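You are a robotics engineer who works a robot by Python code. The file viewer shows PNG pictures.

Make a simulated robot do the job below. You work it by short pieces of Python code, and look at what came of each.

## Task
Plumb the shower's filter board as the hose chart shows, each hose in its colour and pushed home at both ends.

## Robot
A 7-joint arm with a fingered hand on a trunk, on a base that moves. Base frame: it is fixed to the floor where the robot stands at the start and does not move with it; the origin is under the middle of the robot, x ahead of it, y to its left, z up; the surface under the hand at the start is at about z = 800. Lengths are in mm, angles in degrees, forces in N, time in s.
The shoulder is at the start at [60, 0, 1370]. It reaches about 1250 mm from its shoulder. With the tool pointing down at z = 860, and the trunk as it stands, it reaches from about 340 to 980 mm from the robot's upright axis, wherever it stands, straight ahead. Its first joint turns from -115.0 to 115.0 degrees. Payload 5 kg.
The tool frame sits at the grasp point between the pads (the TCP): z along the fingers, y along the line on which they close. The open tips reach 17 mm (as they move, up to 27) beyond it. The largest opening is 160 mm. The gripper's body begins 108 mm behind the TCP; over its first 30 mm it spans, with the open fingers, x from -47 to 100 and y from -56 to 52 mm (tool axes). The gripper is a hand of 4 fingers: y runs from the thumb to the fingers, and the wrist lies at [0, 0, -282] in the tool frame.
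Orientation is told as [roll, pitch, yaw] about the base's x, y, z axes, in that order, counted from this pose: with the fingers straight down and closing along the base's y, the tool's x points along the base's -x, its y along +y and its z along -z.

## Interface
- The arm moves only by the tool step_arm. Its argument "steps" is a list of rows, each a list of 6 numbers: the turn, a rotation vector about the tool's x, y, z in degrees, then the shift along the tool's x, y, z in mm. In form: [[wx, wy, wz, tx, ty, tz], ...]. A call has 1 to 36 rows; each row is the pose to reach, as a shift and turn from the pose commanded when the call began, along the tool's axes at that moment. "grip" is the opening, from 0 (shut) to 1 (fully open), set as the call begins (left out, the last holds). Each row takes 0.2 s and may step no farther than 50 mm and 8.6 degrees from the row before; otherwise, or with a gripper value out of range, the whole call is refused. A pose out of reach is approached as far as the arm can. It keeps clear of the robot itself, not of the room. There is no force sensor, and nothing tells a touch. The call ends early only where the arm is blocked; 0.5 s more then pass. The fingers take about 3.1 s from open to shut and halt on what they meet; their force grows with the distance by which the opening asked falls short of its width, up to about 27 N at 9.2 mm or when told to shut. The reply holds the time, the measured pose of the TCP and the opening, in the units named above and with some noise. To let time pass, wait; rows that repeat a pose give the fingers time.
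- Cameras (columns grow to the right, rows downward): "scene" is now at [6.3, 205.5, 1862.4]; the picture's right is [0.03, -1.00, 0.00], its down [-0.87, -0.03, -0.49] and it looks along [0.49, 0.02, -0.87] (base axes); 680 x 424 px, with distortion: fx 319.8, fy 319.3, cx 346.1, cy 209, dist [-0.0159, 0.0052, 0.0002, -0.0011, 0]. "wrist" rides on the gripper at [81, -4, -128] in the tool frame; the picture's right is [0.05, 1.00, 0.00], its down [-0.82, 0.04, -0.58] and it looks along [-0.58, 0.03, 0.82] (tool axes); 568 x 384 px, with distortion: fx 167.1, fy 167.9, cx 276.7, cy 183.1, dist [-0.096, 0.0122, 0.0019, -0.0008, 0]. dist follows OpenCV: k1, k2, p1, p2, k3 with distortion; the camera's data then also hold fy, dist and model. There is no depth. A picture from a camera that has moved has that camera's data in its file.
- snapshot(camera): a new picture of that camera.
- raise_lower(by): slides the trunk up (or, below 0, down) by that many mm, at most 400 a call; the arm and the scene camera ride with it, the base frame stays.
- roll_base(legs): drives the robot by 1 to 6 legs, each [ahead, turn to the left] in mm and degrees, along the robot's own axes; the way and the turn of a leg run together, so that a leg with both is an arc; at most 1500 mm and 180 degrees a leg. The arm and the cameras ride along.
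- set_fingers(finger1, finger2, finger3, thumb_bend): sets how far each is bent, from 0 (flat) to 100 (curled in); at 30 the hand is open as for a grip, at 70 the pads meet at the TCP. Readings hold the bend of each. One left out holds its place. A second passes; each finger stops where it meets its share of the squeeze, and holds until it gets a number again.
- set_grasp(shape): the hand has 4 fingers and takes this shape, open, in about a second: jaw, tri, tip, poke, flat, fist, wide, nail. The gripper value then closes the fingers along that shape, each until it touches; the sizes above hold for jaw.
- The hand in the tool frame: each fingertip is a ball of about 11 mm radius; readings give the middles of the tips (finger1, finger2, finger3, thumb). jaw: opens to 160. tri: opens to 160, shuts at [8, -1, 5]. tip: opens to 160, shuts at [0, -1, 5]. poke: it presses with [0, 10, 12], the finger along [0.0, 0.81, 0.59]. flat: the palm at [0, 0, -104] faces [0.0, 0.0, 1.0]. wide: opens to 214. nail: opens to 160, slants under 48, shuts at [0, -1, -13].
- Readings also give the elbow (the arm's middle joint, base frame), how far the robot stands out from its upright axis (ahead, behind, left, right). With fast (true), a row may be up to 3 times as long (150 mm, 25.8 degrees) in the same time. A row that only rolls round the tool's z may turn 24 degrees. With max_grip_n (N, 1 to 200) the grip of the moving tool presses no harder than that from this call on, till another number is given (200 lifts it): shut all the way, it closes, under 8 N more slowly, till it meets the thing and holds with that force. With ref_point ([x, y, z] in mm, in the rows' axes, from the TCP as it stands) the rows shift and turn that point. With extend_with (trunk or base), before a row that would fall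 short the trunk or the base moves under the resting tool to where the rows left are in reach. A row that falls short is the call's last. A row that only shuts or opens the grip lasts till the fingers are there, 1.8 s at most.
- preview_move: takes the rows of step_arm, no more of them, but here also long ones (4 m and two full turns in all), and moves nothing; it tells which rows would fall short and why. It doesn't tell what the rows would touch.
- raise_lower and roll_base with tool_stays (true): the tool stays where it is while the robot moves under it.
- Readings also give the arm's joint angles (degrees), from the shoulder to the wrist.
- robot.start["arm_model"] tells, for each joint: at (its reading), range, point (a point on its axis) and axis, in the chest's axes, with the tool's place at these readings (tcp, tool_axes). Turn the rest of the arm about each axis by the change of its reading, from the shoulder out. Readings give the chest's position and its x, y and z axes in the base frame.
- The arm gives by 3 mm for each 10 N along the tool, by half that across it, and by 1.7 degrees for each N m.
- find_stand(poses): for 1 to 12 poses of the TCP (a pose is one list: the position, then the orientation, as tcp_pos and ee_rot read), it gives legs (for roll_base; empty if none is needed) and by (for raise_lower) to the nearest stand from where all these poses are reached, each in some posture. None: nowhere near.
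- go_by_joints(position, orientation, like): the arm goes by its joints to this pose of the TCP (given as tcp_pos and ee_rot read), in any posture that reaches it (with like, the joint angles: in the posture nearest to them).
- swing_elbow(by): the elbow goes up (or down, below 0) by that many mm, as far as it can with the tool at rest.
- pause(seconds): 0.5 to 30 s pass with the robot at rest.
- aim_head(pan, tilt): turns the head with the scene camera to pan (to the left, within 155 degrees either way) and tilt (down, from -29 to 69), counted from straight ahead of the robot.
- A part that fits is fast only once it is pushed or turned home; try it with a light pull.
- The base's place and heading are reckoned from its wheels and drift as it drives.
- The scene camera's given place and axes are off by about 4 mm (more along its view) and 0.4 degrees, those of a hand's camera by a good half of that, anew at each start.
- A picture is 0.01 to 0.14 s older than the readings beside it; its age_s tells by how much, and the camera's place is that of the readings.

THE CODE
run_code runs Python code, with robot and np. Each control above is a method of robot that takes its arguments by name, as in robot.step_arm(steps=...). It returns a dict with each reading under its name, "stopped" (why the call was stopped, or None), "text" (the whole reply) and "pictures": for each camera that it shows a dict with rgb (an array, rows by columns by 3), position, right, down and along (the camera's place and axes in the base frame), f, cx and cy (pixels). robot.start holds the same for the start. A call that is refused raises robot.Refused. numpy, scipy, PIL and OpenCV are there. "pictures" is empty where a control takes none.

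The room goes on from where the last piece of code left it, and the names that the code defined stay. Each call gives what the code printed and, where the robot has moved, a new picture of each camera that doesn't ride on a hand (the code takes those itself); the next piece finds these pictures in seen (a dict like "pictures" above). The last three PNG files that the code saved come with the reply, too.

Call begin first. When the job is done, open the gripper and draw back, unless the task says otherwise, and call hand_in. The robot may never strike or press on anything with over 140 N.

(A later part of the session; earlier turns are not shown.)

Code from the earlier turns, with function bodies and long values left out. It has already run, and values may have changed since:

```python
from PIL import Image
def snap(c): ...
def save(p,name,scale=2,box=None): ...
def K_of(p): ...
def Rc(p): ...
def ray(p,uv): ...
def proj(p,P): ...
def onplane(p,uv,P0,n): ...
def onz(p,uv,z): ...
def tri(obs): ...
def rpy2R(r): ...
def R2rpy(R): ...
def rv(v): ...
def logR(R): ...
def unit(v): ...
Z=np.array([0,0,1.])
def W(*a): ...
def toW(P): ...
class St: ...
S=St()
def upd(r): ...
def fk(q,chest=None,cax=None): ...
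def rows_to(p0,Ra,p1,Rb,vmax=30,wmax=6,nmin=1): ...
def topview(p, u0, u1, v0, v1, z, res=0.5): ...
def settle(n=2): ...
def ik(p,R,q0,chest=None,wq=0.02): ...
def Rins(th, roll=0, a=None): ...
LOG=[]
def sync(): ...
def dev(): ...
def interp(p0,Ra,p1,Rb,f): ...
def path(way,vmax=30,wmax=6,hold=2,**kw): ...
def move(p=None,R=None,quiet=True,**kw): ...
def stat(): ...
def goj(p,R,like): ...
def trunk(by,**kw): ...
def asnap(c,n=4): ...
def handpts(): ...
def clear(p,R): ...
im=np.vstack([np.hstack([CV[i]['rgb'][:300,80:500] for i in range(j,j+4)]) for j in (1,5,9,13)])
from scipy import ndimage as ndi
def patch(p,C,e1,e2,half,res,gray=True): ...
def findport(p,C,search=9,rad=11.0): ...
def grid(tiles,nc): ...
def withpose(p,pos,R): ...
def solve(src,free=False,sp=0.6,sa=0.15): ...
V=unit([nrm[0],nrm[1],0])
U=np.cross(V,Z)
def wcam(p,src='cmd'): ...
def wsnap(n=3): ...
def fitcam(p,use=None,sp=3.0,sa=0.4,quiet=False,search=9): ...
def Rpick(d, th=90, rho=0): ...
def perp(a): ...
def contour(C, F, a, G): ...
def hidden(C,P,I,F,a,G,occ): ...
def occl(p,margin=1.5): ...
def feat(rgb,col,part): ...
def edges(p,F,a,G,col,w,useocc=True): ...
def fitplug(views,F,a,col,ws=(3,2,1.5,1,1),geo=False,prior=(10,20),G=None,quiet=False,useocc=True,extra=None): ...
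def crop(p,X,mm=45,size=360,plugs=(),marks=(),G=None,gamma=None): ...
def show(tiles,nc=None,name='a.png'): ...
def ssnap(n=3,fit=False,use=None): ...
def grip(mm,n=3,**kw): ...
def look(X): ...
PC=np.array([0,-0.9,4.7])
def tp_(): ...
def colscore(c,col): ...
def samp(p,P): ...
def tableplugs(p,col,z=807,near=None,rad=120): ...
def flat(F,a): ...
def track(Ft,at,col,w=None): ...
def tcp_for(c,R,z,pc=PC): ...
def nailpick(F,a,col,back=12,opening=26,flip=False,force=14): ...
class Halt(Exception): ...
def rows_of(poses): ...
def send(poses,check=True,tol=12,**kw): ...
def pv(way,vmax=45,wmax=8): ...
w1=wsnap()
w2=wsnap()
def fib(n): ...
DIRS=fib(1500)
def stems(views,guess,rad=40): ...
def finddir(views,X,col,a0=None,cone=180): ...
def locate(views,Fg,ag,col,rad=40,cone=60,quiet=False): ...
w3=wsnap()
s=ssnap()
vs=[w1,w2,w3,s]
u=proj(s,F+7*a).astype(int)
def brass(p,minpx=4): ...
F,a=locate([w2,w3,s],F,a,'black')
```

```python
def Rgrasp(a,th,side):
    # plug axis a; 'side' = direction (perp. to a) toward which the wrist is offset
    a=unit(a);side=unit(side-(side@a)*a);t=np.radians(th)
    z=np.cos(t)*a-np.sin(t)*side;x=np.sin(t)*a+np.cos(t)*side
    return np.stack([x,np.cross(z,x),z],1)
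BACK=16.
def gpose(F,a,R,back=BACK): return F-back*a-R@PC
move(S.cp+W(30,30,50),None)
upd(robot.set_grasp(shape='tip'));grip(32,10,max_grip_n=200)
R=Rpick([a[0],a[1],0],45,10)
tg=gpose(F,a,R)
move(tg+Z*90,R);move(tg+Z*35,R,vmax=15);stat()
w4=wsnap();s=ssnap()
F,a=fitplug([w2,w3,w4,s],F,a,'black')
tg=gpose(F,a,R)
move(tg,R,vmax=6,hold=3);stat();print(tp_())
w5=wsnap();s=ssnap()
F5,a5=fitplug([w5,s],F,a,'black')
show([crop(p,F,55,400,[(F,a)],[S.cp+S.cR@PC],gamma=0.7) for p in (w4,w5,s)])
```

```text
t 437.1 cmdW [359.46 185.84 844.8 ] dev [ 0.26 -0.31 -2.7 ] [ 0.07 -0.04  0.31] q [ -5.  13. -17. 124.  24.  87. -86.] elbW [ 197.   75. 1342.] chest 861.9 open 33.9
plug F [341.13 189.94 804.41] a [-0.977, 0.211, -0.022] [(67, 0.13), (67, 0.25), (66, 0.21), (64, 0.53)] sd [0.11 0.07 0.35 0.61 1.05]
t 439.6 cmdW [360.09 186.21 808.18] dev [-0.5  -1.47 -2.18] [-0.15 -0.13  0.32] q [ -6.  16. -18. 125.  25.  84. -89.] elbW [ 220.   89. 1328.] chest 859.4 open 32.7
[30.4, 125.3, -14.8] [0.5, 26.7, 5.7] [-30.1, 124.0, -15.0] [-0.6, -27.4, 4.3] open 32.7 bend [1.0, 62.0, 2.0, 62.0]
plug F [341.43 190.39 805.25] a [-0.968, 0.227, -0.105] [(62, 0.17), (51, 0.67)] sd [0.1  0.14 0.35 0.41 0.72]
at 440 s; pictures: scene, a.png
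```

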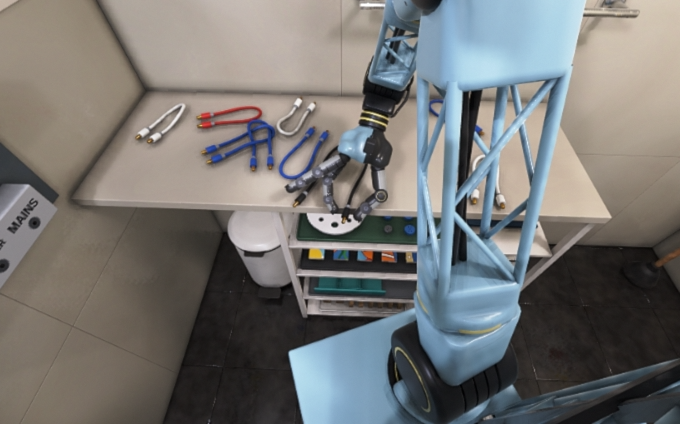

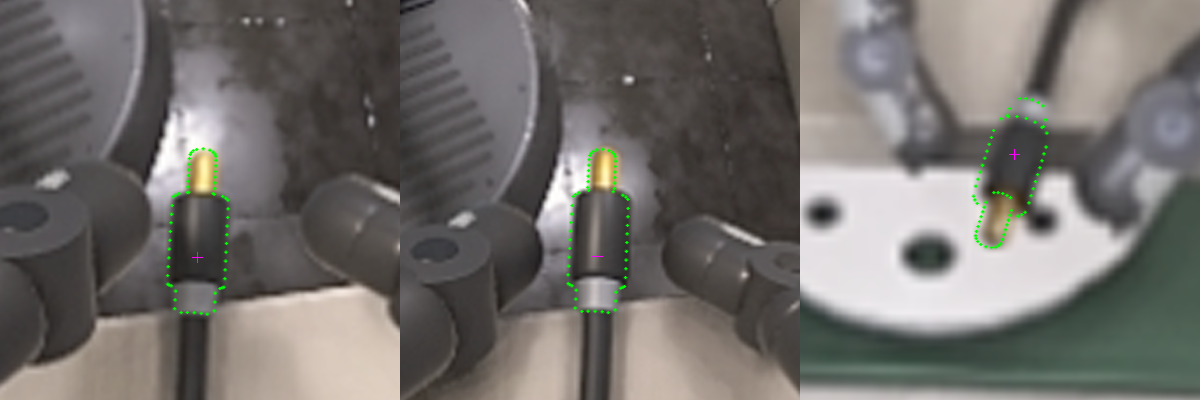

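```python
print(np.array([toW(l[2]-l[0]) for l in LOG[-12:]]).T)
move(S.cp+Z*1.5,None)
Ft,at=S.cR.T@(F-S.cp+Z*1.5),S.cR.T@a
p0=S.cp.copy();R=S.cR
send([(p0,R)]*4+[(p0+Z*h,R) for h in (3,9,16,23,30,30,30,30)],grip=0)
print(tp_())
Ft,at,t=track(Ft,at,'black');T=[t]
w=wsnap();s=ssnap();F,a=fitplug([w,s],S.cp+S.cR@Ft,S.cR@at,'black');print(S.cR.T@(F-S.cp),S.cR.T@a, 'offset',np.cross(S.cR.T@(F-S.cp)-PC,S.cR.T@a))
T+=[crop(s,F,45,300,[(F,a)],[S.cp+S.cR@PC],gamma=0.7),crop(s,F+W(80,40,0),200,300)]
show(T)
```

```text
[[ 2.76  2.88  1.47  1.82  0.    2.    0.75  0.12  1.86  0.28  0.26 -0.5 ]
 [-1.03 -1.09  0.94  0.86 -1.47 -1.67 -0.39 -1.25 -1.93 -0.94 -0.31 -1.47]
 [-1.3   6.6  -0.5  -0.7  -2.4   0.7  -1.8  -1.6  -2.9  -1.7  -2.7  -2.18]]
[29.9, 96.8, 3.9] [-1.1, 15.6, 6.0] [-30.2, 93.5, 5.1] [-1.0, -16.5, 4.2] open 12.9 bend [25.0, 67.0, 27.0, 67.0]
t 443.7 F [11.1  0.6 15.8] th 40.7 skew -0.7 tip px [276.8 141.8] rear px [275.7 186.5] open 12.9
plug F [341.45 191.3  835.79] a [-0.978, 0.201, -0.056] [(47, 0.18), (46, 0.57)] sd [0.11 0.12 0.29 0.56 0.91]
[10.77  0.59 16.5 ] [ 0.67 -0.01  0.75] offset [ 1.19 -0.15 -1.07]
at 444 s; pictures: scene, a.png
```

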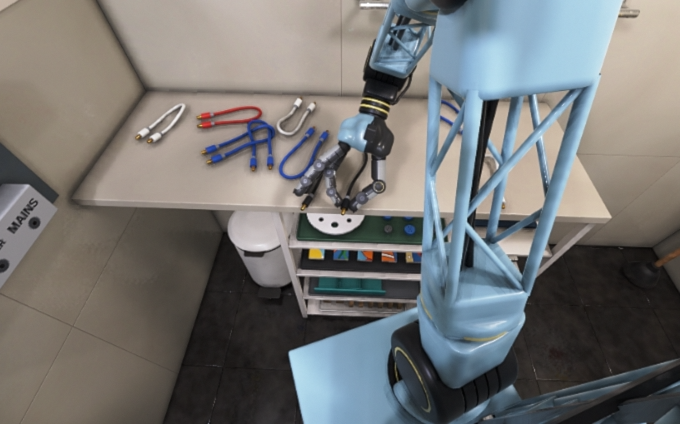

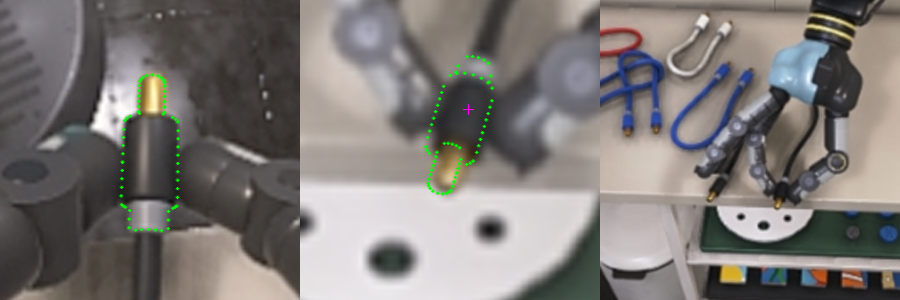

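```python
def rebias(n=8):
    d=np.median([l[2]-l[0] for l in LOG[-n:]],0); S.cp=S.cp+d; print('rebias',toW(d)); LOG.clear(); return d
d=rebias(7)
Ft,at=S.cR.T@(F+d-S.cp),S.cR.T@a
Rs=S.cR.copy();a_s=unit([a[0],a[1],0]);yaw=np.degrees(np.arctan2(np.cross(a_s,V)[2],a_s@V));print(yaw)
def Rf(f,g): return rv(Z*yaw*g)@rv(a_s*100*f)@Rs
print(toW(Rf(1,1).T))
T=[];T2=[]
for (u,v,z,f,g) in [(390,190,900,0.15,0.1),(420,200,970,0.5,0.35),(420,220,1040,0.85,0.6),(400,260,1120,1,0.8),(380,300,1220,1,1)]:
    move(W(u,v,z),Rf(f,g),vmax=10,wmax=4)
    Ft,at,t=track(Ft,at,'black');T.append(t)
    if S.open<8: raise Halt('lost')
    if z==1040: trunk(130,tool_stays=True)
    T2.append(crop(ssnap(1),S.cp+W(0,0,-110),230,300))
show(T+T2,5);stat()
```

```text
rebias [ 0.36 -1.15 -2.18]
-78.37482300788089
[[ 0.71  0.71  0.  ]
 [ 0.    0.   -1.  ]
 [-0.71  0.71  0.  ]]
t 446.0 F [11.   0.6 16.3] th 41.4 skew -1.7 tip px [276.5 141.6] rear px [276.2 186.4] open 12.9
t 450.1 F [11.6  0.2 16. ] th 48.7 skew -4.1 tip px [275.6 140.4] rear px [277.1 186.6] open 11.4
Traceback (most recent call last):
  File "code42", line 11, in <module>
    move(W(u,v,z),Rf(f,g),vmax=10,wmax=4)
    ~~~~^^^^^^^^^^^^^^^^^^^^^^^^^^^^^^^^^
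  File "code12", line 36, in move
    ok=path([(p,R)],**kw)
  File "code12", line 31, in path
    if not send(poses[:m],**kw): return False
           ~~~~^^^^^^^^^^^^^^^^
  File "code32", line 6, in send
    if 'every row is in reach' not in pv['text']: raise Halt(pv['text'].split('\n')[0][:300])
                                                  ^^^^^^^^^^^^^^^^^^^^^^^^^^^^^^^^^^^^^^^^^^^
Halt: would fall short: row 4, 5, 6, 7, 8, 9, 10, 11, 12, 13, 14 (row 4: the arm would meet the robot's body; short by 8.0 mm and 4.0 degrees; the last pose is in reach with the trunk moved by 150.0 mm; with extend_with the robot looks for a place from which the rows are in reach)
at 451 s; pictures: scene
```

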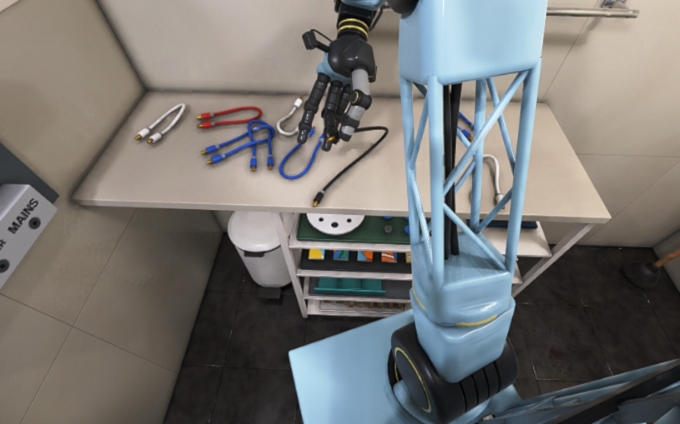

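```python
stat()
def simpath(way,chestz=None,n=4):
    q=S.q.copy();p0,Ra=S.cp,S.cR;ch=np.array(S.r['chest position'],float)
    if chestz: ch[2]=chestz
    for p,R in way:
        mx=np.zeros(7)
        for f in np.linspace(0,1,n+1)[1:]:
            pp,RR=interp(p0,Ra,np.array(p,float),R,f);q,e,el,wr=ik(pp,RR,q,ch)
        print(toW(p).round(),q.round(),round(e,1),'elb',el.round(),'wr',wr.round());p0,Ra=np.array(p,float),R
way=[(W(420,260,1000),Rf(0.5,0.8)),(W(400,380,1080),Rf(0.75,1)),(W(370,450,1150),Rf(1,1)),(W(300,480,1230),Rf(1,1))]
simpath(way,990);simpath(way)
show(T+T2)
```

```text
t 450.1 cmdW [420. 200. 970.] dev [ 0.14  1.07 -0.5 ] [-0.29 -0.06  0.21] q [ -6.  19. -16. 102.  20. 115. -25.] elbW [ 245.  104. 1318.] chest 859.9 open 11.4
[ 420.  260. 1000.] [ -2.  18. -17. 118.  43.  93. -11.] 0.0 elb [ 244.   86. 1450.] wr [ 597.  103. 1152.]
[ 400.  380. 1080.] [-10.  18. -16. 117.  62.  99.  20.] 0.0 elb [ 227.  107. 1453.] wr [ 581.  181. 1164.]
[ 370.  450. 1150.] [-16.  20. -15. 116.  77. 109.  42.] 0.0 elb [ 232.  137. 1445.] wr [ 569.  251. 1150.]
[ 300.  480. 1230.] [-23.   9. -15. 119.  82. 104.  51.] 0.0 elb [ 153.   97. 1476.] wr [ 499.  281. 1230.]
[ 420.  260. 1000.] [ -3.  10. -17. 110.  43. 103.   0.] 0.0 elb [ 179.   60. 1345.] wr [ 597.  103. 1152.]
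[ 400.  380. 1080.] [-11.   9. -16. 109.  64. 105.  35.] 0.0 elb [ 169.   74. 1346.] wr [ 581.  181. 1164.]
[ 370.  450. 1150.] [-17.  12. -15. 109.  81. 111.  58.] 0.0 elb [ 176.   97. 1341.] wr [ 569.  251. 1150.]
[ 300.  480. 1230.] [-24.   3. -15. 108.  85. 104.  68.] 0.0 elb [ 113.   59. 1356.] wr [ 499.  281. 1229.]
at 451 s; pictures: a.png
```

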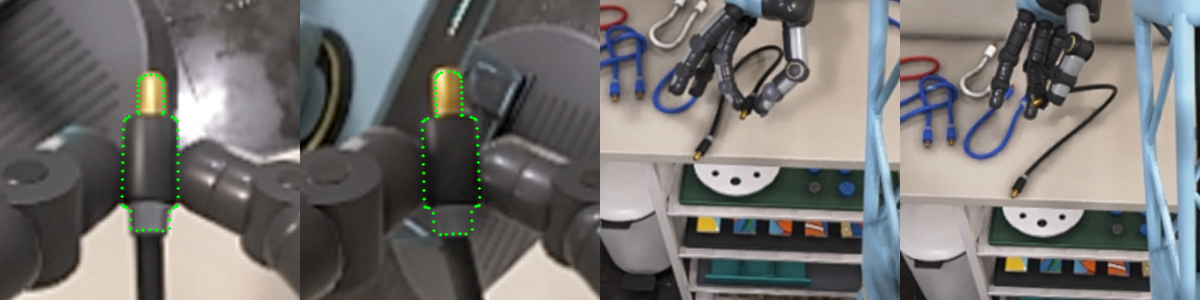

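```python
trunk(130,tool_stays=True)
T=[];T2=[]
for p,R in [(W(410,260,1010),Rf(0.6,0.85)),(W(380,350,1080),Rf(0.9,1)),(W(330,400,1170),Rf(1,1)),(W(260,470,1230),Rf(1,1))]:
    move(p,R,vmax=10,wmax=4)
    Ft,at,t=track(Ft,at,'black');T.append(t)
    if S.open<7: raise Halt('lost')
    look(S.cp+W(0,0,-130))
    T2.append(crop(ssnap(1),S.cp+W(0,-40,-130),260,300))
show(T+T2,4);stat()
```

```text
t 459.1 F [13.6  0.3 10.4] th 63.2 skew -3.6 tip px [276.  139.7] rear px [276.8 188. ] open 11.9
t 464.9 F [11.3 -0.9 11.9] th 63.6 skew -3.5 tip px [274.6 141.3] rear px [275.3 188.9] open 0.0
Traceback (most recent call last):
  File "code44", line 7, in <module>
    if S.open<7: raise Halt('lost')
                 ^^^^^^^^^^^^^^^^^^
Halt: lost
at 465 s; pictures: scene
```

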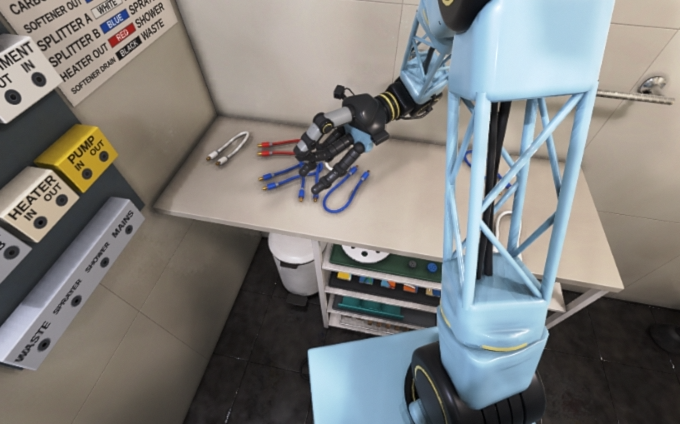

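```python
print(tp_())
show(T+T2,name='b.png')
upd(robot.aim_head(pan=0,tilt=69))
s=ssnap();save(s,'a.png',2.2)
```

```text
[29.1, 105.3, -0.5] [0.0, 7.8, 5.4] [-30.0, 95.9, 4.0] [0.2, -9.1, 2.6] open 0.0 bend [17.0, 71.0, 26.0, 70.0]
at 467 s; pictures: scene, b.png, a.png
```

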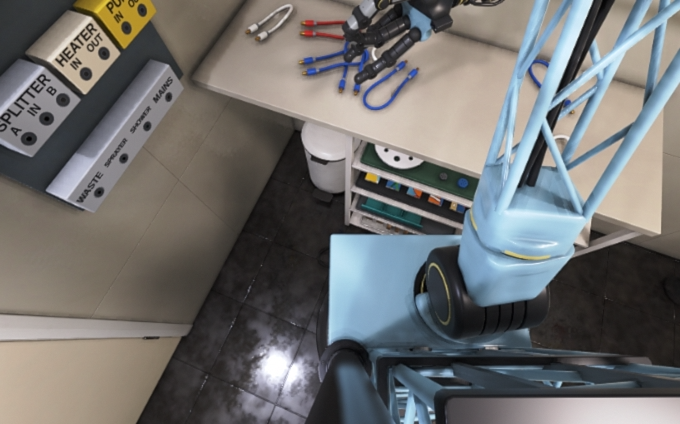

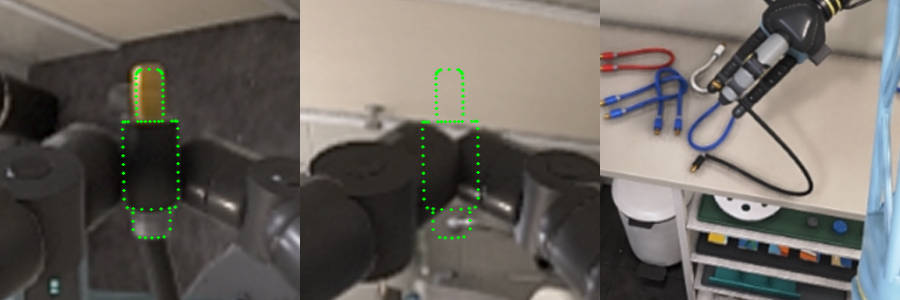

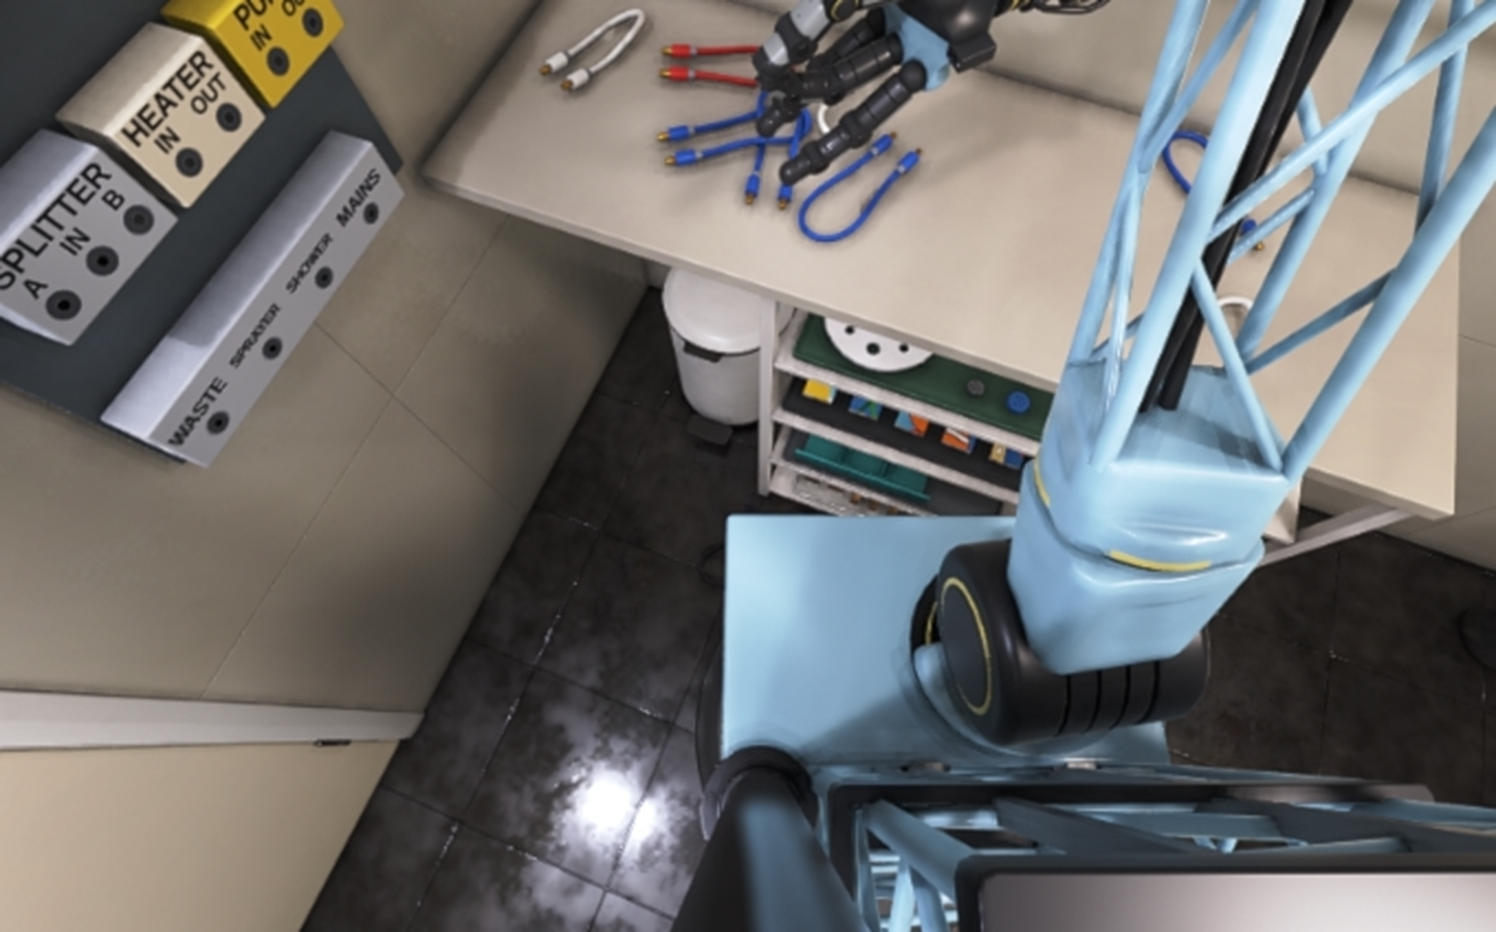

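```python
print(toW(onz(s,(702/2.2,565/2.2),5)))
grip(60,6)
move(W(280,480,1050),Rins(45,60))
q,e,el,wr=ik(W(220,480,850),Rpick(-U),np.array([-45,10,0,130,0,40,-20.]));print(q,e,el,wr)
move(W(230,480,950),Rpick(-V),wmax=7);stat()
move(W(220,480,800),Rpick(-V));stat()
w=wsnap()
im=(255*(w['rgb']/255.)**0.7).astype(np.uint8);save(im,'a.png',2)
```

```text
[186.9  417.68   5.  ]
[-49.24  14.03   0.39 126.95  -0.15  39.02 -19.39] 0.0005460746202974905 [ 112.37  174.68 1462.56] [ 220.    479.91 1131.8 ]
Traceback (most recent call last):
  File "code46", line 6, in <module>
    move(W(230,480,950),Rpick(-V),wmax=7);stat()
    ~~~~^^^^^^^^^^^^^^^^^^^^^^^^^^^^^^^^^
  File "code12", line 36, in move
    ok=path([(p,R)],**kw)
  File "code12", line 31, in path
    if not send(poses[:m],**kw): return False
           ~~~~^^^^^^^^^^^^^^^^
  File "code32", line 6, in send
    if 'every row is in reach' not in pv['text']: raise Halt(pv['text'].split('\n')[0][:300])
                                                  ^^^^^^^^^^^^^^^^^^^^^^^^^^^^^^^^^^^^^^^^^^^
Halt: would fall short: row 17, 18, 19, 20, 21, 22, 23, 24, 25, 26, 27, 28, 29 (row 17: the arm would meet the robot's body; short by 3.0 mm and 5.0 degrees; another posture of the arm reaches the last pose; with extend_with the robot looks for a place from which the rows are in reach)
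at 471 s; pictures: scene
```

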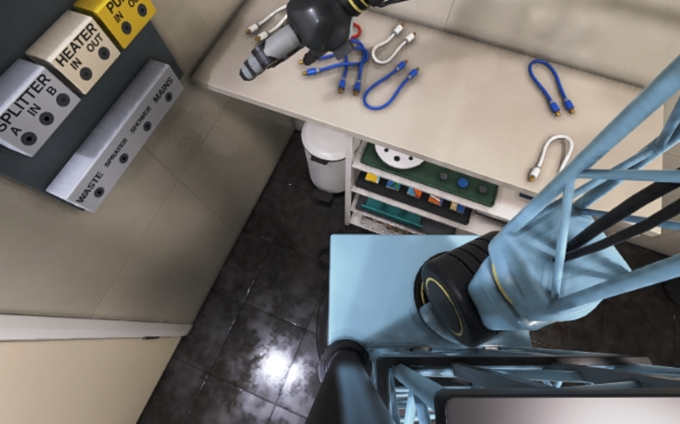

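```python
move(W(220,480,950),Rpick(V),wmax=7);stat()
move(W(200,480,760),Rpick(V));stat()
w=wsnap()
im=(255*(w['rgb']/255.)**0.7).astype(np.uint8);save(im,'a.png',2)
```

```text
STOPPED: stopped in row 8: the arm was blocked (arm near the robot's body); the commanded pose is now the measured one
Traceback (most recent call last):
  File "code47", line 2, in <module>
    move(W(220,480,950),Rpick(V),wmax=7);stat()
    ~~~~^^^^^^^^^^^^^^^^^^^^^^^^^^^^^^^^
  File "code12", line 36, in move
    ok=path([(p,R)],**kw)
  File "code12", line 31, in path
    if not send(poses[:m],**kw): return False
           ~~~~^^^^^^^^^^^^^^^^
  File "code32", line 11, in send
    msg='OFF %s %s %s %s'%(toW(d),toW(a),r.get('stopped'),[l for l in r['text'].split('\n') if 'short' in l or 'block' in l]); sync(); raise Halt(msg)
                                                                                                                                       ^^^^^^^^^^^^^^^
Halt: OFF [21.67  0.75 37.3 ] [16.89 11.52 -4.4 ] stopped in row 8: the arm was blocked (arm near the robot's body); the commanded pose is now the measured one ["stopped in row 8: the arm was blocked (arm near the robot's body); the commanded pose is now the measured one"]
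at 473 s; pictures: scene
```

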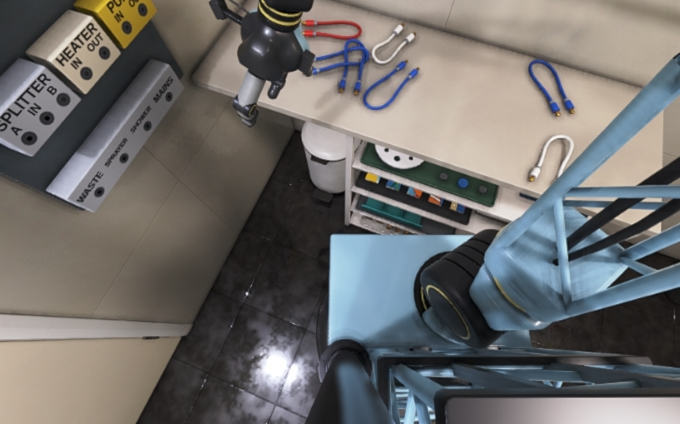

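```python
stat();print(toW(S.cR.T))
q,e,el,wr=ik(W(220,520,900),Rpick(V),np.array([-48,10,0,120,0,50,60.]));print(q,e,el,wr)
move(W(230,530,950),None,vmax=15);stat()
move(W(220,530,900),Rpick(V),wmax=4,vmax=15);stat()
move(W(200,500,760),Rpick(V),vmax=20);stat()
w=wsnap()
im=(255*(w['rgb']/255.)**0.7).astype(np.uint8);save(im,'a.png',2)
```

```text
t 473.3 cmdW [241.67 480.75 987.3 ] dev [0. 0. 0.] [0. 0. 0.] q [-33.   0.   4. 126.  25.  47.  46.] elbW [  81.   59. 1490.] chest 989.1 open 59.9
[[ 0.1   0.95  0.28]
 [ 0.98 -0.05 -0.21]
 [-0.19  0.3  -0.94]]
[-50.94  13.41  -0.1  119.58   0.09  46.97  71.66] 0.0018929569361587988 [ 104.71  172.21 1464.61] [ 219.98  519.89 1181.8 ]
t 475.2 cmdW [230. 530. 950.] dev [-0.15 -1.1   1.2 ] [0.01 0.1  0.03] q [-35.   7.   6. 124.  26.  42.  48.] elbW [ 107.  107. 1481.] chest 990.7 open 59.9
STOPPED: stopped in row 1: the arm was blocked (arm near the robot's body); the commanded pose is now the measured one
Traceback (most recent call last):
  File "code48", line 5, in <module>
    move(W(220,530,900),Rpick(V),wmax=4,vmax=15);stat()
    ~~~~^^^^^^^^^^^^^^^^^^^^^^^^^^^^^^^^^^^^^^^^
  File "code12", line 36, in move
    ok=path([(p,R)],**kw)
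  File "code12", line 31, in path
    if not send(poses[:m],**kw): return False
           ~~~~^^^^^^^^^^^^^^^^
  File "code32", line 11, in send
    msg='OFF %s %s %s %s'%(toW(d),toW(a),r.get('stopped'),[l for l in r['text'].split('\n') if 'short' in l or 'block' in l]); sync(); raise Halt(msg)
                                                                                                                                       ^^^^^^^^^^^^^^^
Halt: OFF [ 9.98 -1.16 51.3 ] [17.17 11.53 -4.17] stopped in row 1: the arm was blocked (arm near the robot's body); the commanded pose is now the measured one ["stopped in row 1: the arm was blocked (arm near the robot's body); the commanded pose is now the measured one"]
at 476 s; pictures: scene
```

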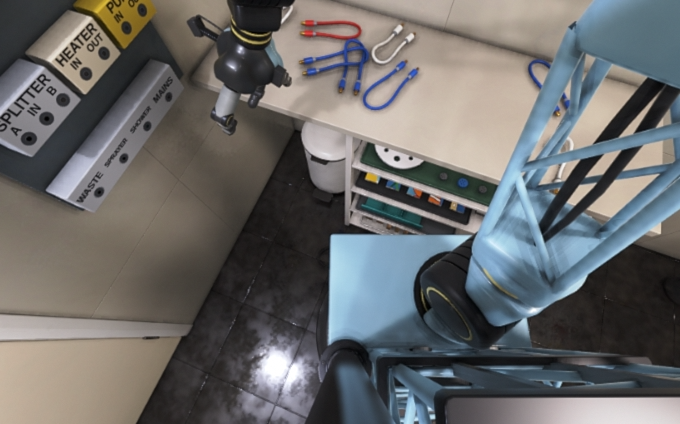

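```python
upd(robot.aim_head(pan=60,tilt=60))
move(W(250,520,900),None,vmax=15);stat()
move(W(230,500,780),Rpick(V,90),vmax=15,wmax=4);stat()
w=wsnap()
im=(255*(w['rgb']/255.)**0.7).astype(np.uint8);save(im,'a.png',2)
```

```text
t 479.2 cmdW [250. 520. 900.] dev [-0.35  0.18  0.7 ] [0. 0. 0.] q [-33.  11.   6. 126.  29.  37.  41.] elbW [ 134.  137. 1474.] chest 990.7 open 59.9
STOPPED: stopped in row 6: the arm was blocked (arm near the robot's body); the commanded pose is now the measured one
Traceback (most recent call last):
  File "code49", line 4, in <module>
    move(W(230,500,780),Rpick(V,90),vmax=15,wmax=4);stat()
    ~~~~^^^^^^^^^^^^^^^^^^^^^^^^^^^^^^^^^^^^^^^^^^^
  File "code12", line 36, in move
    ok=path([(p,R)],**kw)
  File "code12", line 31, in path
    if not send(poses[:m],**kw): return False
           ~~~~^^^^^^^^^^^^^^^^
  File "code32", line 11, in send
    msg='OFF %s %s %s %s'%(toW(d),toW(a),r.get('stopped'),[l for l in r['text'].split('\n') if 'short' in l or 'block' in l]); sync(); raise Halt(msg)
                                                                                                                                       ^^^^^^^^^^^^^^^
Halt: OFF [14.01 15.89 82.  ] [11.75  8.19 -2.86] stopped in row 6: the arm was blocked (arm near the robot's body); the commanded pose is now the measured one ["stopped in row 6: the arm was blocked (arm near the robot's body); the commanded pose is now the measured one"]
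at 481 s; pictures: scene
```

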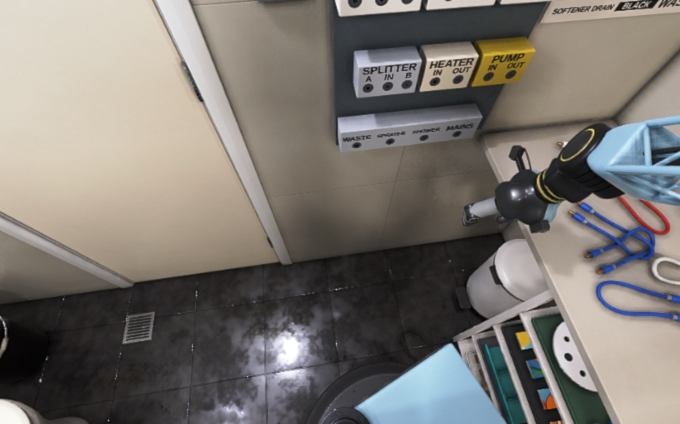

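```python
stat()
w=wsnap()
im=(255*(w['rgb']/255.)**0.7).astype(np.uint8);save(im,'a.png',2)
w_=dict(w);w_['rgb']=im
Image.fromarray(topview(w_,-50,520,100,700,5,1.0)).save('b.png')
```

```text
t 481.3 cmdW [244.01 515.89 862.  ] dev [0. 0. 0.] [0. 0. 0.] q [-33.  14.  10. 126.  18.  33.  51.] elbW [ 147.  157. 1464.] chest 990.3 open 59.9
at 481 s; pictures: a.png, b.png
```

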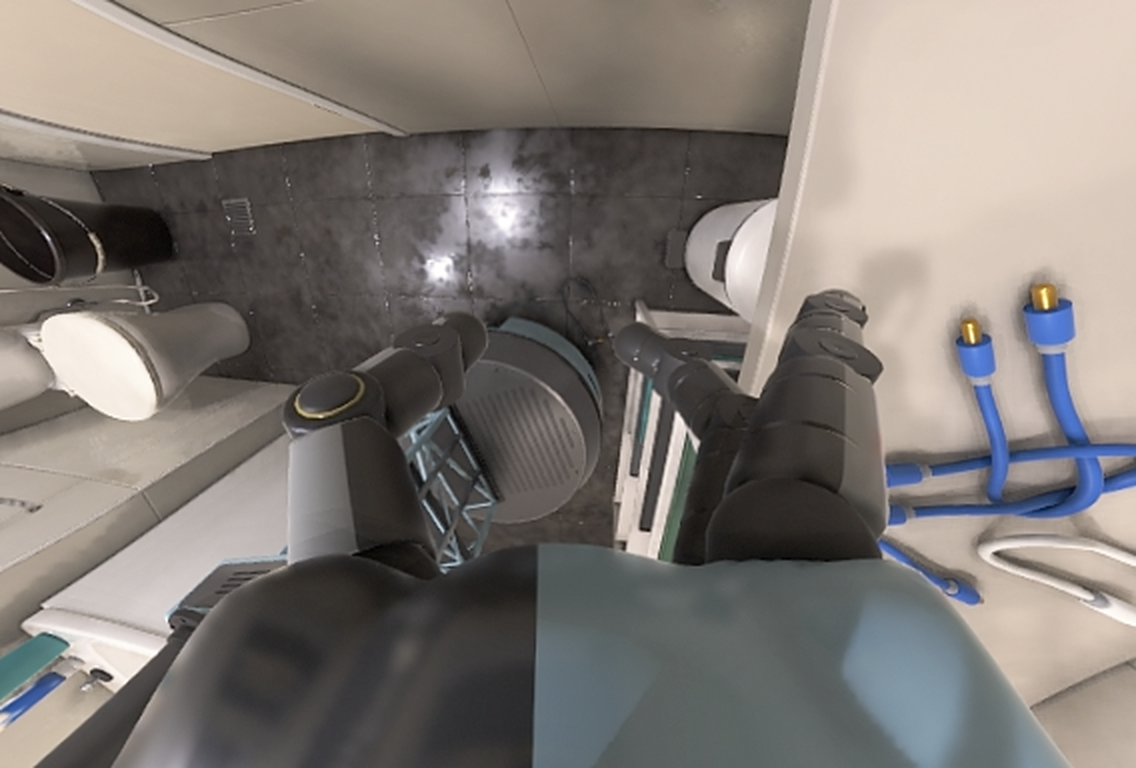

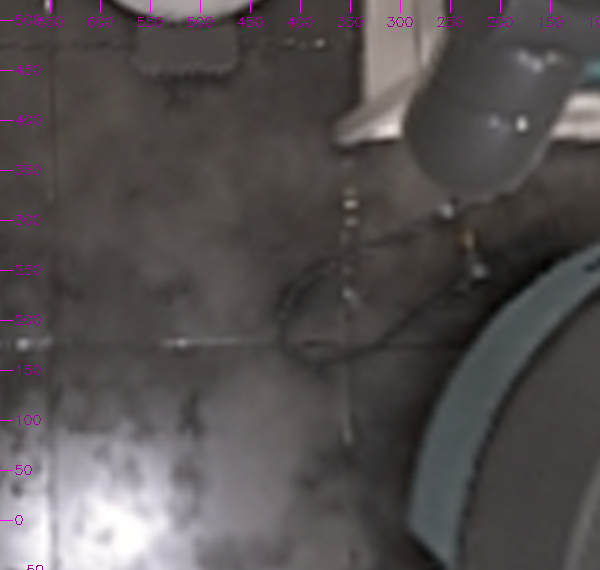

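```python
move(W(300,500,950),None,vmax=20)
move(W(430,430,1000),None,vmax=20);stat()
q,e,el,wr=ik(W(520,400,950),Rpick(-U),np.array([-12,15,5,105,0,55,-50.]));print(q,e)
goj(W(520,400,950),Rpick(-U),q);stat();LOG.clear()
look(W(560,350,800))
grip(150,8)
move(W(600,420,900),Rpick(-U));stat()
w=wsnap()
Image.fromarray(topview(w,420,790,200,680,805,0.42)).save('a.png')
```

```text
t 485.9 cmdW [ 430.  430. 1000.] dev [-0.   -2.59  2.5 ] [ 0.1  -0.01  0.  ] q [-18.   9.   1. 112.  17.  58.  34.] elbW [ 148.   98. 1476.] chest 990.4 open 59.9
[-14.24  17.79   5.09 106.15  -1.86  56.14 -49.01] 0.00042921910005365086
t 489.3 cmdW [520. 400. 950.] dev [-0.71  0.33 -0.6 ] [ 0.   -0.2   0.06] q [-14.  18.   6. 106.  -2.  56. -49.] elbW [ 213.  134. 1452.] chest 990.0 open 59.9
t 496.2 cmdW [600. 420. 900.] dev [0.37 1.49 0.6 ] [-0.    0.1   0.16] q [-12.  28.   5.  97.  -3.  55. -52.] elbW [ 284.  173. 1408.] chest 990.0 open 150.3
at 496 s; pictures: scene, a.png
```

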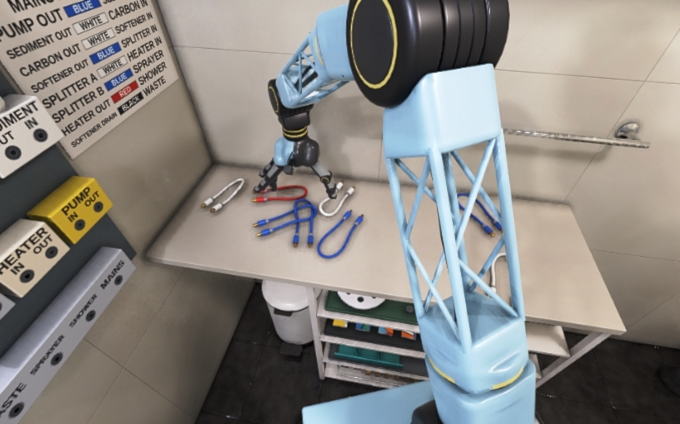

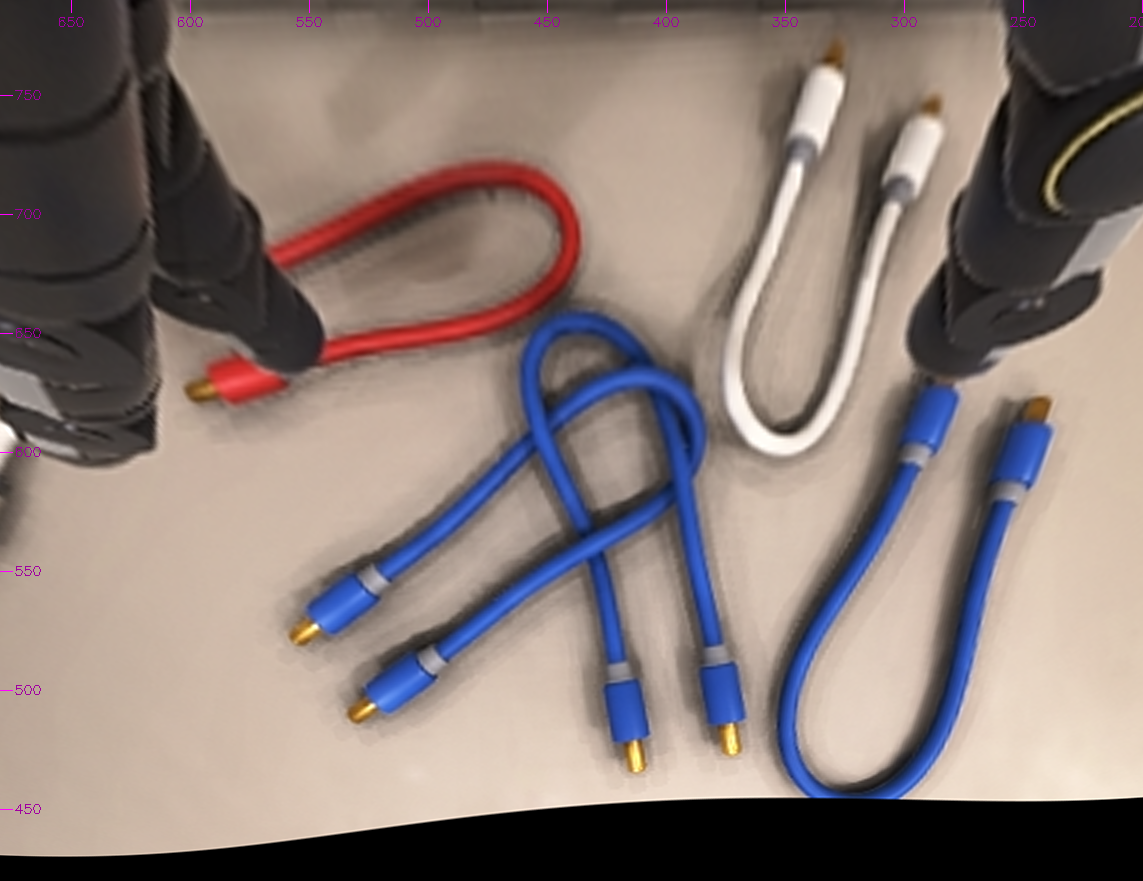

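```python
L=[fitplug([w],F,a,'blue',extra=flat) for F,a,sc in tableplugs(w,'blue',near=W(610,250,807),rad=30)]
grip(24,10)
R=Rpick(W(0.92,-0.38,0),45,5)
q,e,el,wr=ik(W(590,280,880),R,np.array([0,10,0,130,0,10,100.]));print(q,e,el,wr)
move(W(520,330,980),None)
goj(W(560,290,930),R,ik(W(560,290,930),R,q)[0]);stat()
move(W(595,285,860),R)
w=wsnap();L=[fitplug([w],F,a,'blue',extra=flat) for F,a,sc in tableplugs(w,'blue',near=W(615,265,807),rad=45)]
L.sort(key=lambda x:-x[0]@V)
show([crop(w,L[0][0],90,400,L)])
```

```text
plug F [607.91 248.88 806.79] a [0.941, -0.338, 0.013] [(59, 0.11)] sd [0.14 0.29 0.3  0.5  0.98]
[-20.73  20.54   3.52 126.72 105.52 -45.83  36.36] 0.02834662067077039 [ 215.48  165.   1442.35] [ 412.41  372.18 1078.42]
t 508.2 cmdW [560. 290. 930.] dev [-0.86 -0.44 -1.3 ] [ 0.03 -0.03 -0.04] q [-21.  14.   7. 127. 112. -50.  30.] elbW [ 176.  138. 1463.] chest 989.9 open 23.8
Traceback (most recent call last):
  File "code52", line 11, in <module>
    show([crop(w,L[0][0],90,400,L)])
                 ~^^^
IndexError: list index out of range
at 510 s; pictures: scene
```

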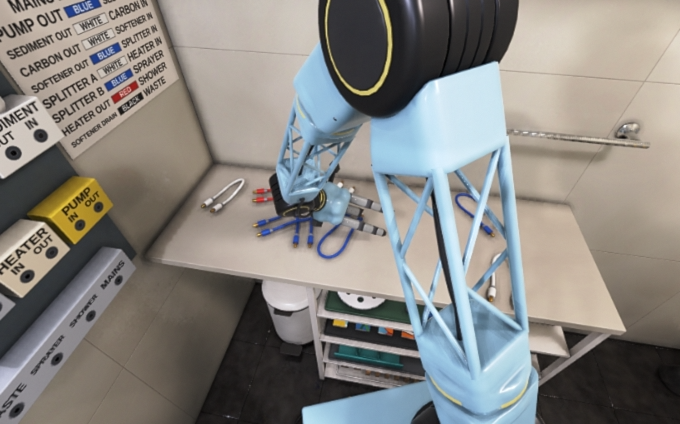

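```python
move(S.cp+W(18,-7,0),None)
w=wsnap()
F,a=fitplug([w],W(625,287,806.8),W(0.93,-0.37,0),'blue',extra=flat,ws=(5,4,3,2,1,1))
show([crop(w,F,80,400,[(F,a)])])
```

```text
plug F [623.83 286.71 806.77] a [0.923, -0.381, 0.047] [(45, 0.23)] sd [0.2  0.24 0.3  0.93 2.34]
at 511 s; pictures: scene, a.png
```

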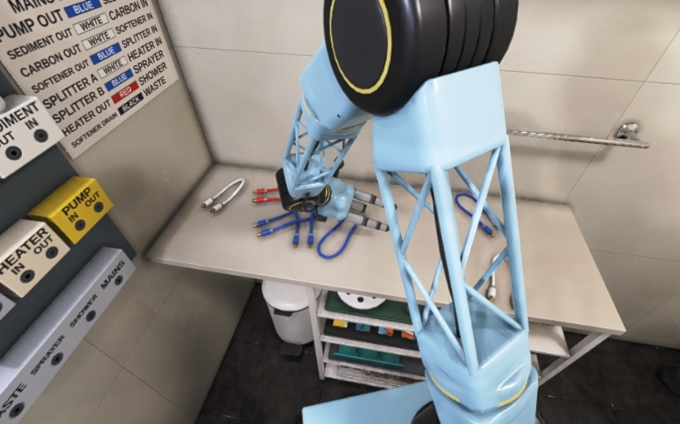

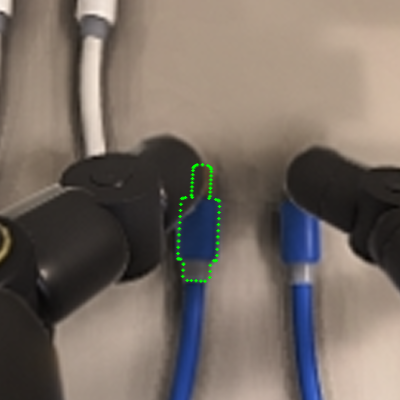

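```python
a=unit([a[0],a[1],0]);R=Rpick(a,45,5);c=F-15*a
def pz(c,R,z): return np.r_[c[:2],z]-R@PC
move(pz(c,R,840),R);move(pz(c,R,818),R,vmax=8)
for z in (815,813.5,812,810.5):
    move(pz(c,R,z),R);d=dev();print(z,toW(d[0]),toW(d[1]))
    if d[0][2]>1.6: break
T=[crop(wsnap(),c,50,300,[(F,a)],[S.cp+R@PC])]
Ft,at=S.cR.T@(F-S.p),S.cR.T@a
p0=S.cp.copy()
send([(p0,R)]*3+[(p0+Z*h,R) for h in (3,9,16,23,30,35,35,35,35)],grip=0)
print(tp_())
Ft,at,t=track(Ft,at,'blue');T.append(t)
show(T)
```

```text
815 [-0.13  1.52  1.81] [ 0.21 -0.4   0.05]
[30.2, 93.8, 5.4] [0.0, 5.7, 4.0] [-30.2, 95.5, 5.2] [-0.5, -11.1, 1.9] open 4.5 bend [27.0, 72.0, 26.0, 69.0]
t 517.2 F [ 2.6 -2.3 21.8] th 56.1 skew 3.2 tip px [274.5 146.2] rear px [270.1 190.1] open 4.5
at 517 s; pictures: scene, a.png
```

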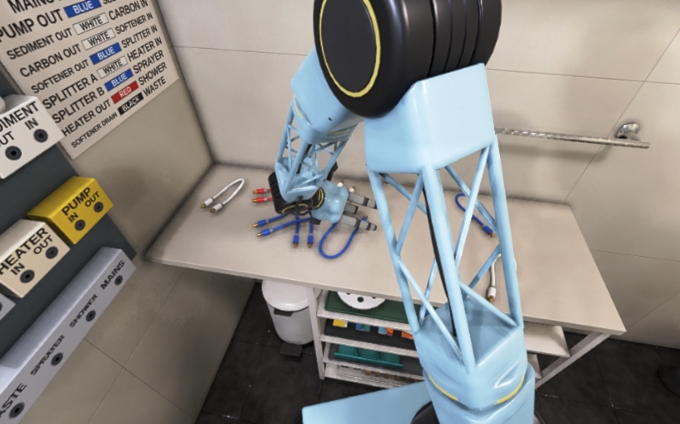

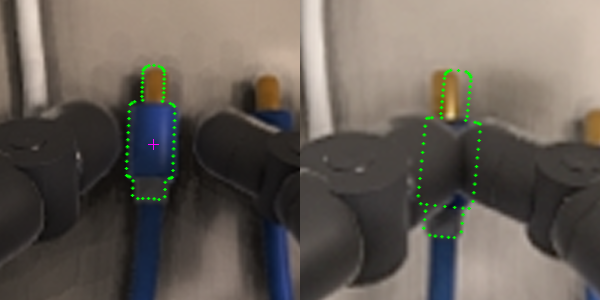

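```python
ZTIP=818.0
def toppick(F,a,col,back=12,opening=24,flip=False,force=15,lift=25,refit=True):
    if S.r['shape']!='tip': upd(robot.set_grasp(shape='tip'))
    sg=-1 if flip else 1
    a=unit([a[0],a[1],0]);R=Rpick(a*sg,90); c=F-back*a
    if refit:
        grip(60,1);move(tcp_for(c,R,855),R,wmax=7); grip(60,4)
        w=wsnap(2);F,a=fitplug([w],F,a,col,extra=flat,ws=(5,3,2,1,1))
        a=unit([a[0],a[1],0]);R=Rpick(a*sg,90); c=F-back*a
    grip(opening,1);move(tcp_for(c,R,845),R);grip(opening,4)
    move(tcp_for(c,R,828),R,vmax=12,hold=1);move(tcp_for(c,R,ZTIP),R,vmax=4)
    print('dev',toW(dev()[0]))
    grip(2,5,max_grip_n=force)
    Ft,at=S.cR.T@(F-S.cp-Z*0.6),S.cR.T@a
    move(S.cp+Z*lift,R,vmax=6)
    o=track(Ft,at,col)
    if S.open<6: raise Halt('missed')
    return o
grip(60,4)
move(S.cp+W(-30,10,60),None)
Rv=Rpick(a,90)
q,e,el,wr=ik(W(600,290,900),Rv,np.array([-5,20,0,105,0,50,100.]));print(q,e)
goj(W(600,290,900),Rv,q);stat()
w=wsnap();L=[fitplug([w],F,a,'blue',extra=flat) for F,a,sc in tableplugs(w,'blue',near=W(620,270,807),rad=60)]
L.sort(key=lambda x:-x[0]@V)
show([crop(w,L[0][0],90,400,L)])
```

```text
[ -6.8   21.45  -1.55 107.75   0.74  50.81 138.22] 0.0051831033406684775
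t 525.3 cmdW [600. 290. 900.] dev [-0.31 -0.4  -1.3 ] [ 0.18 -0.08 -0.19] q [ -8.  21.  -3. 108.   2.  51. 137.] elbW [ 254.  125. 1440.] chest 990.7 open 60.7
plug F [626.95 293.07 806.83] a [0.944, -0.315, 0.095] [(67, 0.12)] sd [0.12 0.11 0.3  0.67 1.66]
plug F [605.81 237.32 806.83] a [0.914, -0.401, 0.058] [(64, 0.15)] sd [0.18 0.1  0.3  0.43 2.13]
at 525 s; pictures: scene, a.png
```

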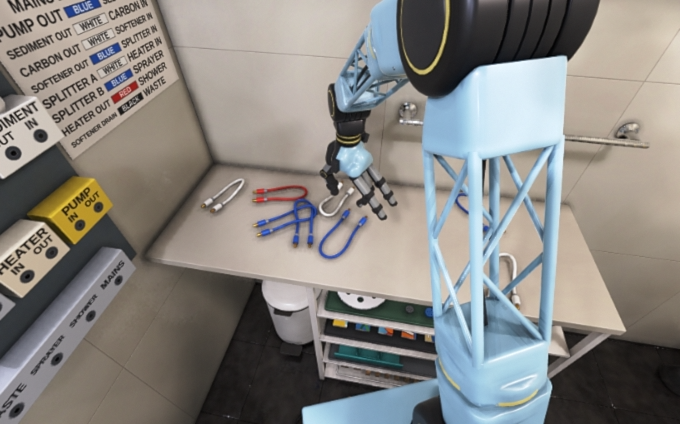

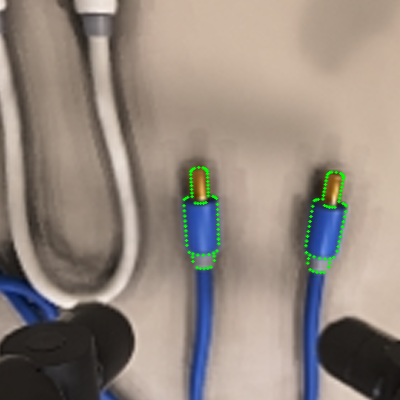

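```python
F,a=L[0]
a=unit([a[0],a[1],0])
path([(W(600,290,900),Rpick(V)),(W(612,298,880),Rpick(-a))],wmax=10);stat()
Ft,at,t=toppick(F,a,'blue',flip=True);T=[t]
def hd(deg): return np.cos(np.radians(deg))*U+np.sin(np.radians(deg))*V
for u,v,h in [(640,230,-60),(620,150,-110),(540,130,-165),(450,170,-190)]:
    move(W(u,v,843),Rpick(-hd(h)),vmax=12,wmax=5)
    Ft,at,t=track(Ft,at,'blue')
    if S.open<6: raise Halt('lost')
look(W(480,200,800));T+=[t,crop(ssnap(1),W(540,200,807),250,300)]
show(T);stat()
```

```text
Traceback (most recent call last):
  File "code56", line 4, in <module>
    path([(W(600,290,900),Rpick(V)),(W(612,298,880),Rpick(-a))],wmax=10);stat()
    ~~~~^^^^^^^^^^^^^^^^^^^^^^^^^^^^^^^^^^^^^^^^^^^^^^^^^^^^^^^^^^^^^^^^
  File "code12", line 31, in path
    if not send(poses[:m],**kw): return False
           ~~~~^^^^^^^^^^^^^^^^
  File "code32", line 7, in send
    r=upd(robot.step_arm(steps=rows,**kw))
          ~~~~~~~~~~~~~~^^^^^^^^^^^^^^^^^
Refused: row 14 steps farther than a row can; nothing moved
at 525 s; pictures: scene
```

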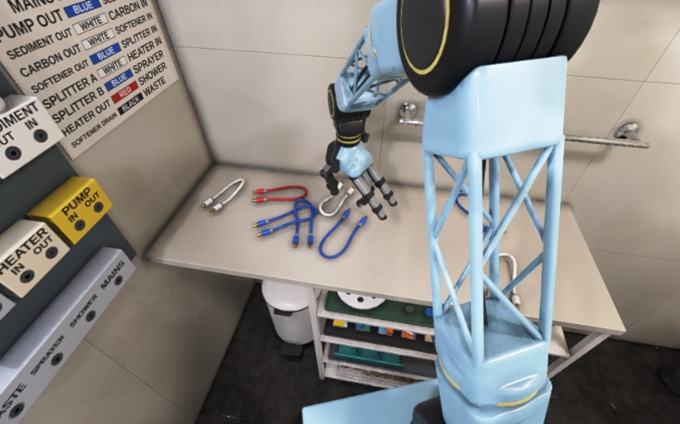

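```python
path([(W(600,290,900),Rpick(V)),(W(612,298,880),Rpick(-a))],wmax=8);stat()
Ft,at,t=toppick(F,a,'blue',flip=True);T=[t]
def hd(deg): return np.cos(np.radians(deg))*U+np.sin(np.radians(deg))*V
for u,v,h in [(640,230,-60),(620,150,-110),(540,130,-165),(450,170,-190)]:
    move(W(u,v,843),Rpick(-hd(h)),vmax=12,wmax=5)
    Ft,at,t=track(Ft,at,'blue')
    if S.open<6: raise Halt('lost')
look(W(480,200,800));T+=[t,crop(ssnap(1),W(540,200,807),250,300)]
show(T);stat()
```

```text
t 531.3 cmdW [612. 298. 880.] dev [0.05 0.16 0.2 ] [-0.06 -0.19  0.03] q [ 21.  28.  34. 107. -20.  52. -28.] elbW [ 319.   41. 1412.] chest 990.6 open 60.7
plug F [627.69 291.71 806.82] a [0.952, -0.305, 0.011] [(59, 0.1)] sd [0.17 0.14 0.29 0.4  1.02]
dev [-0.39 -0.67  1.3 ]
t 543.4 F [-12.3   0.1  11.6] th -90.2 skew -0.4 tip px [274.  188.6] rear px [276.6 149.4] open 10.4
t 546.1 F [-12.5   0.2  11.8] th -89.6 skew -0.2 tip px [274.1 188.5] rear px [276.5 149.6] open 10.4
t 549.2 F [-12.4   0.3  11.7] th -90.7 skew -0.4 tip px [274.1 188.7] rear px [276.7 149.3] open 10.4
t 552.3 F [-12.5   0.2  11.8] th -91.1 skew -0.3 tip px [274.1 188.8] rear px [276.5 149.3] open 10.4
t 555.0 F [-12.4   0.2  11.8] th -90.6 skew -0.2 tip px [274.1 188.6] rear px [276.6 149.3] open 10.4
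t 556.1 cmdW [450. 170. 843.] dev [-0.96  0.45  0.9 ] [0.02 0.1  0.26] q [ -3.   9.  -3. 136.   1.  35. 120.] elbW [ 167.   69. 1478.] chest 990.8 open 10.4
at 556 s; pictures: scene, a.png
```

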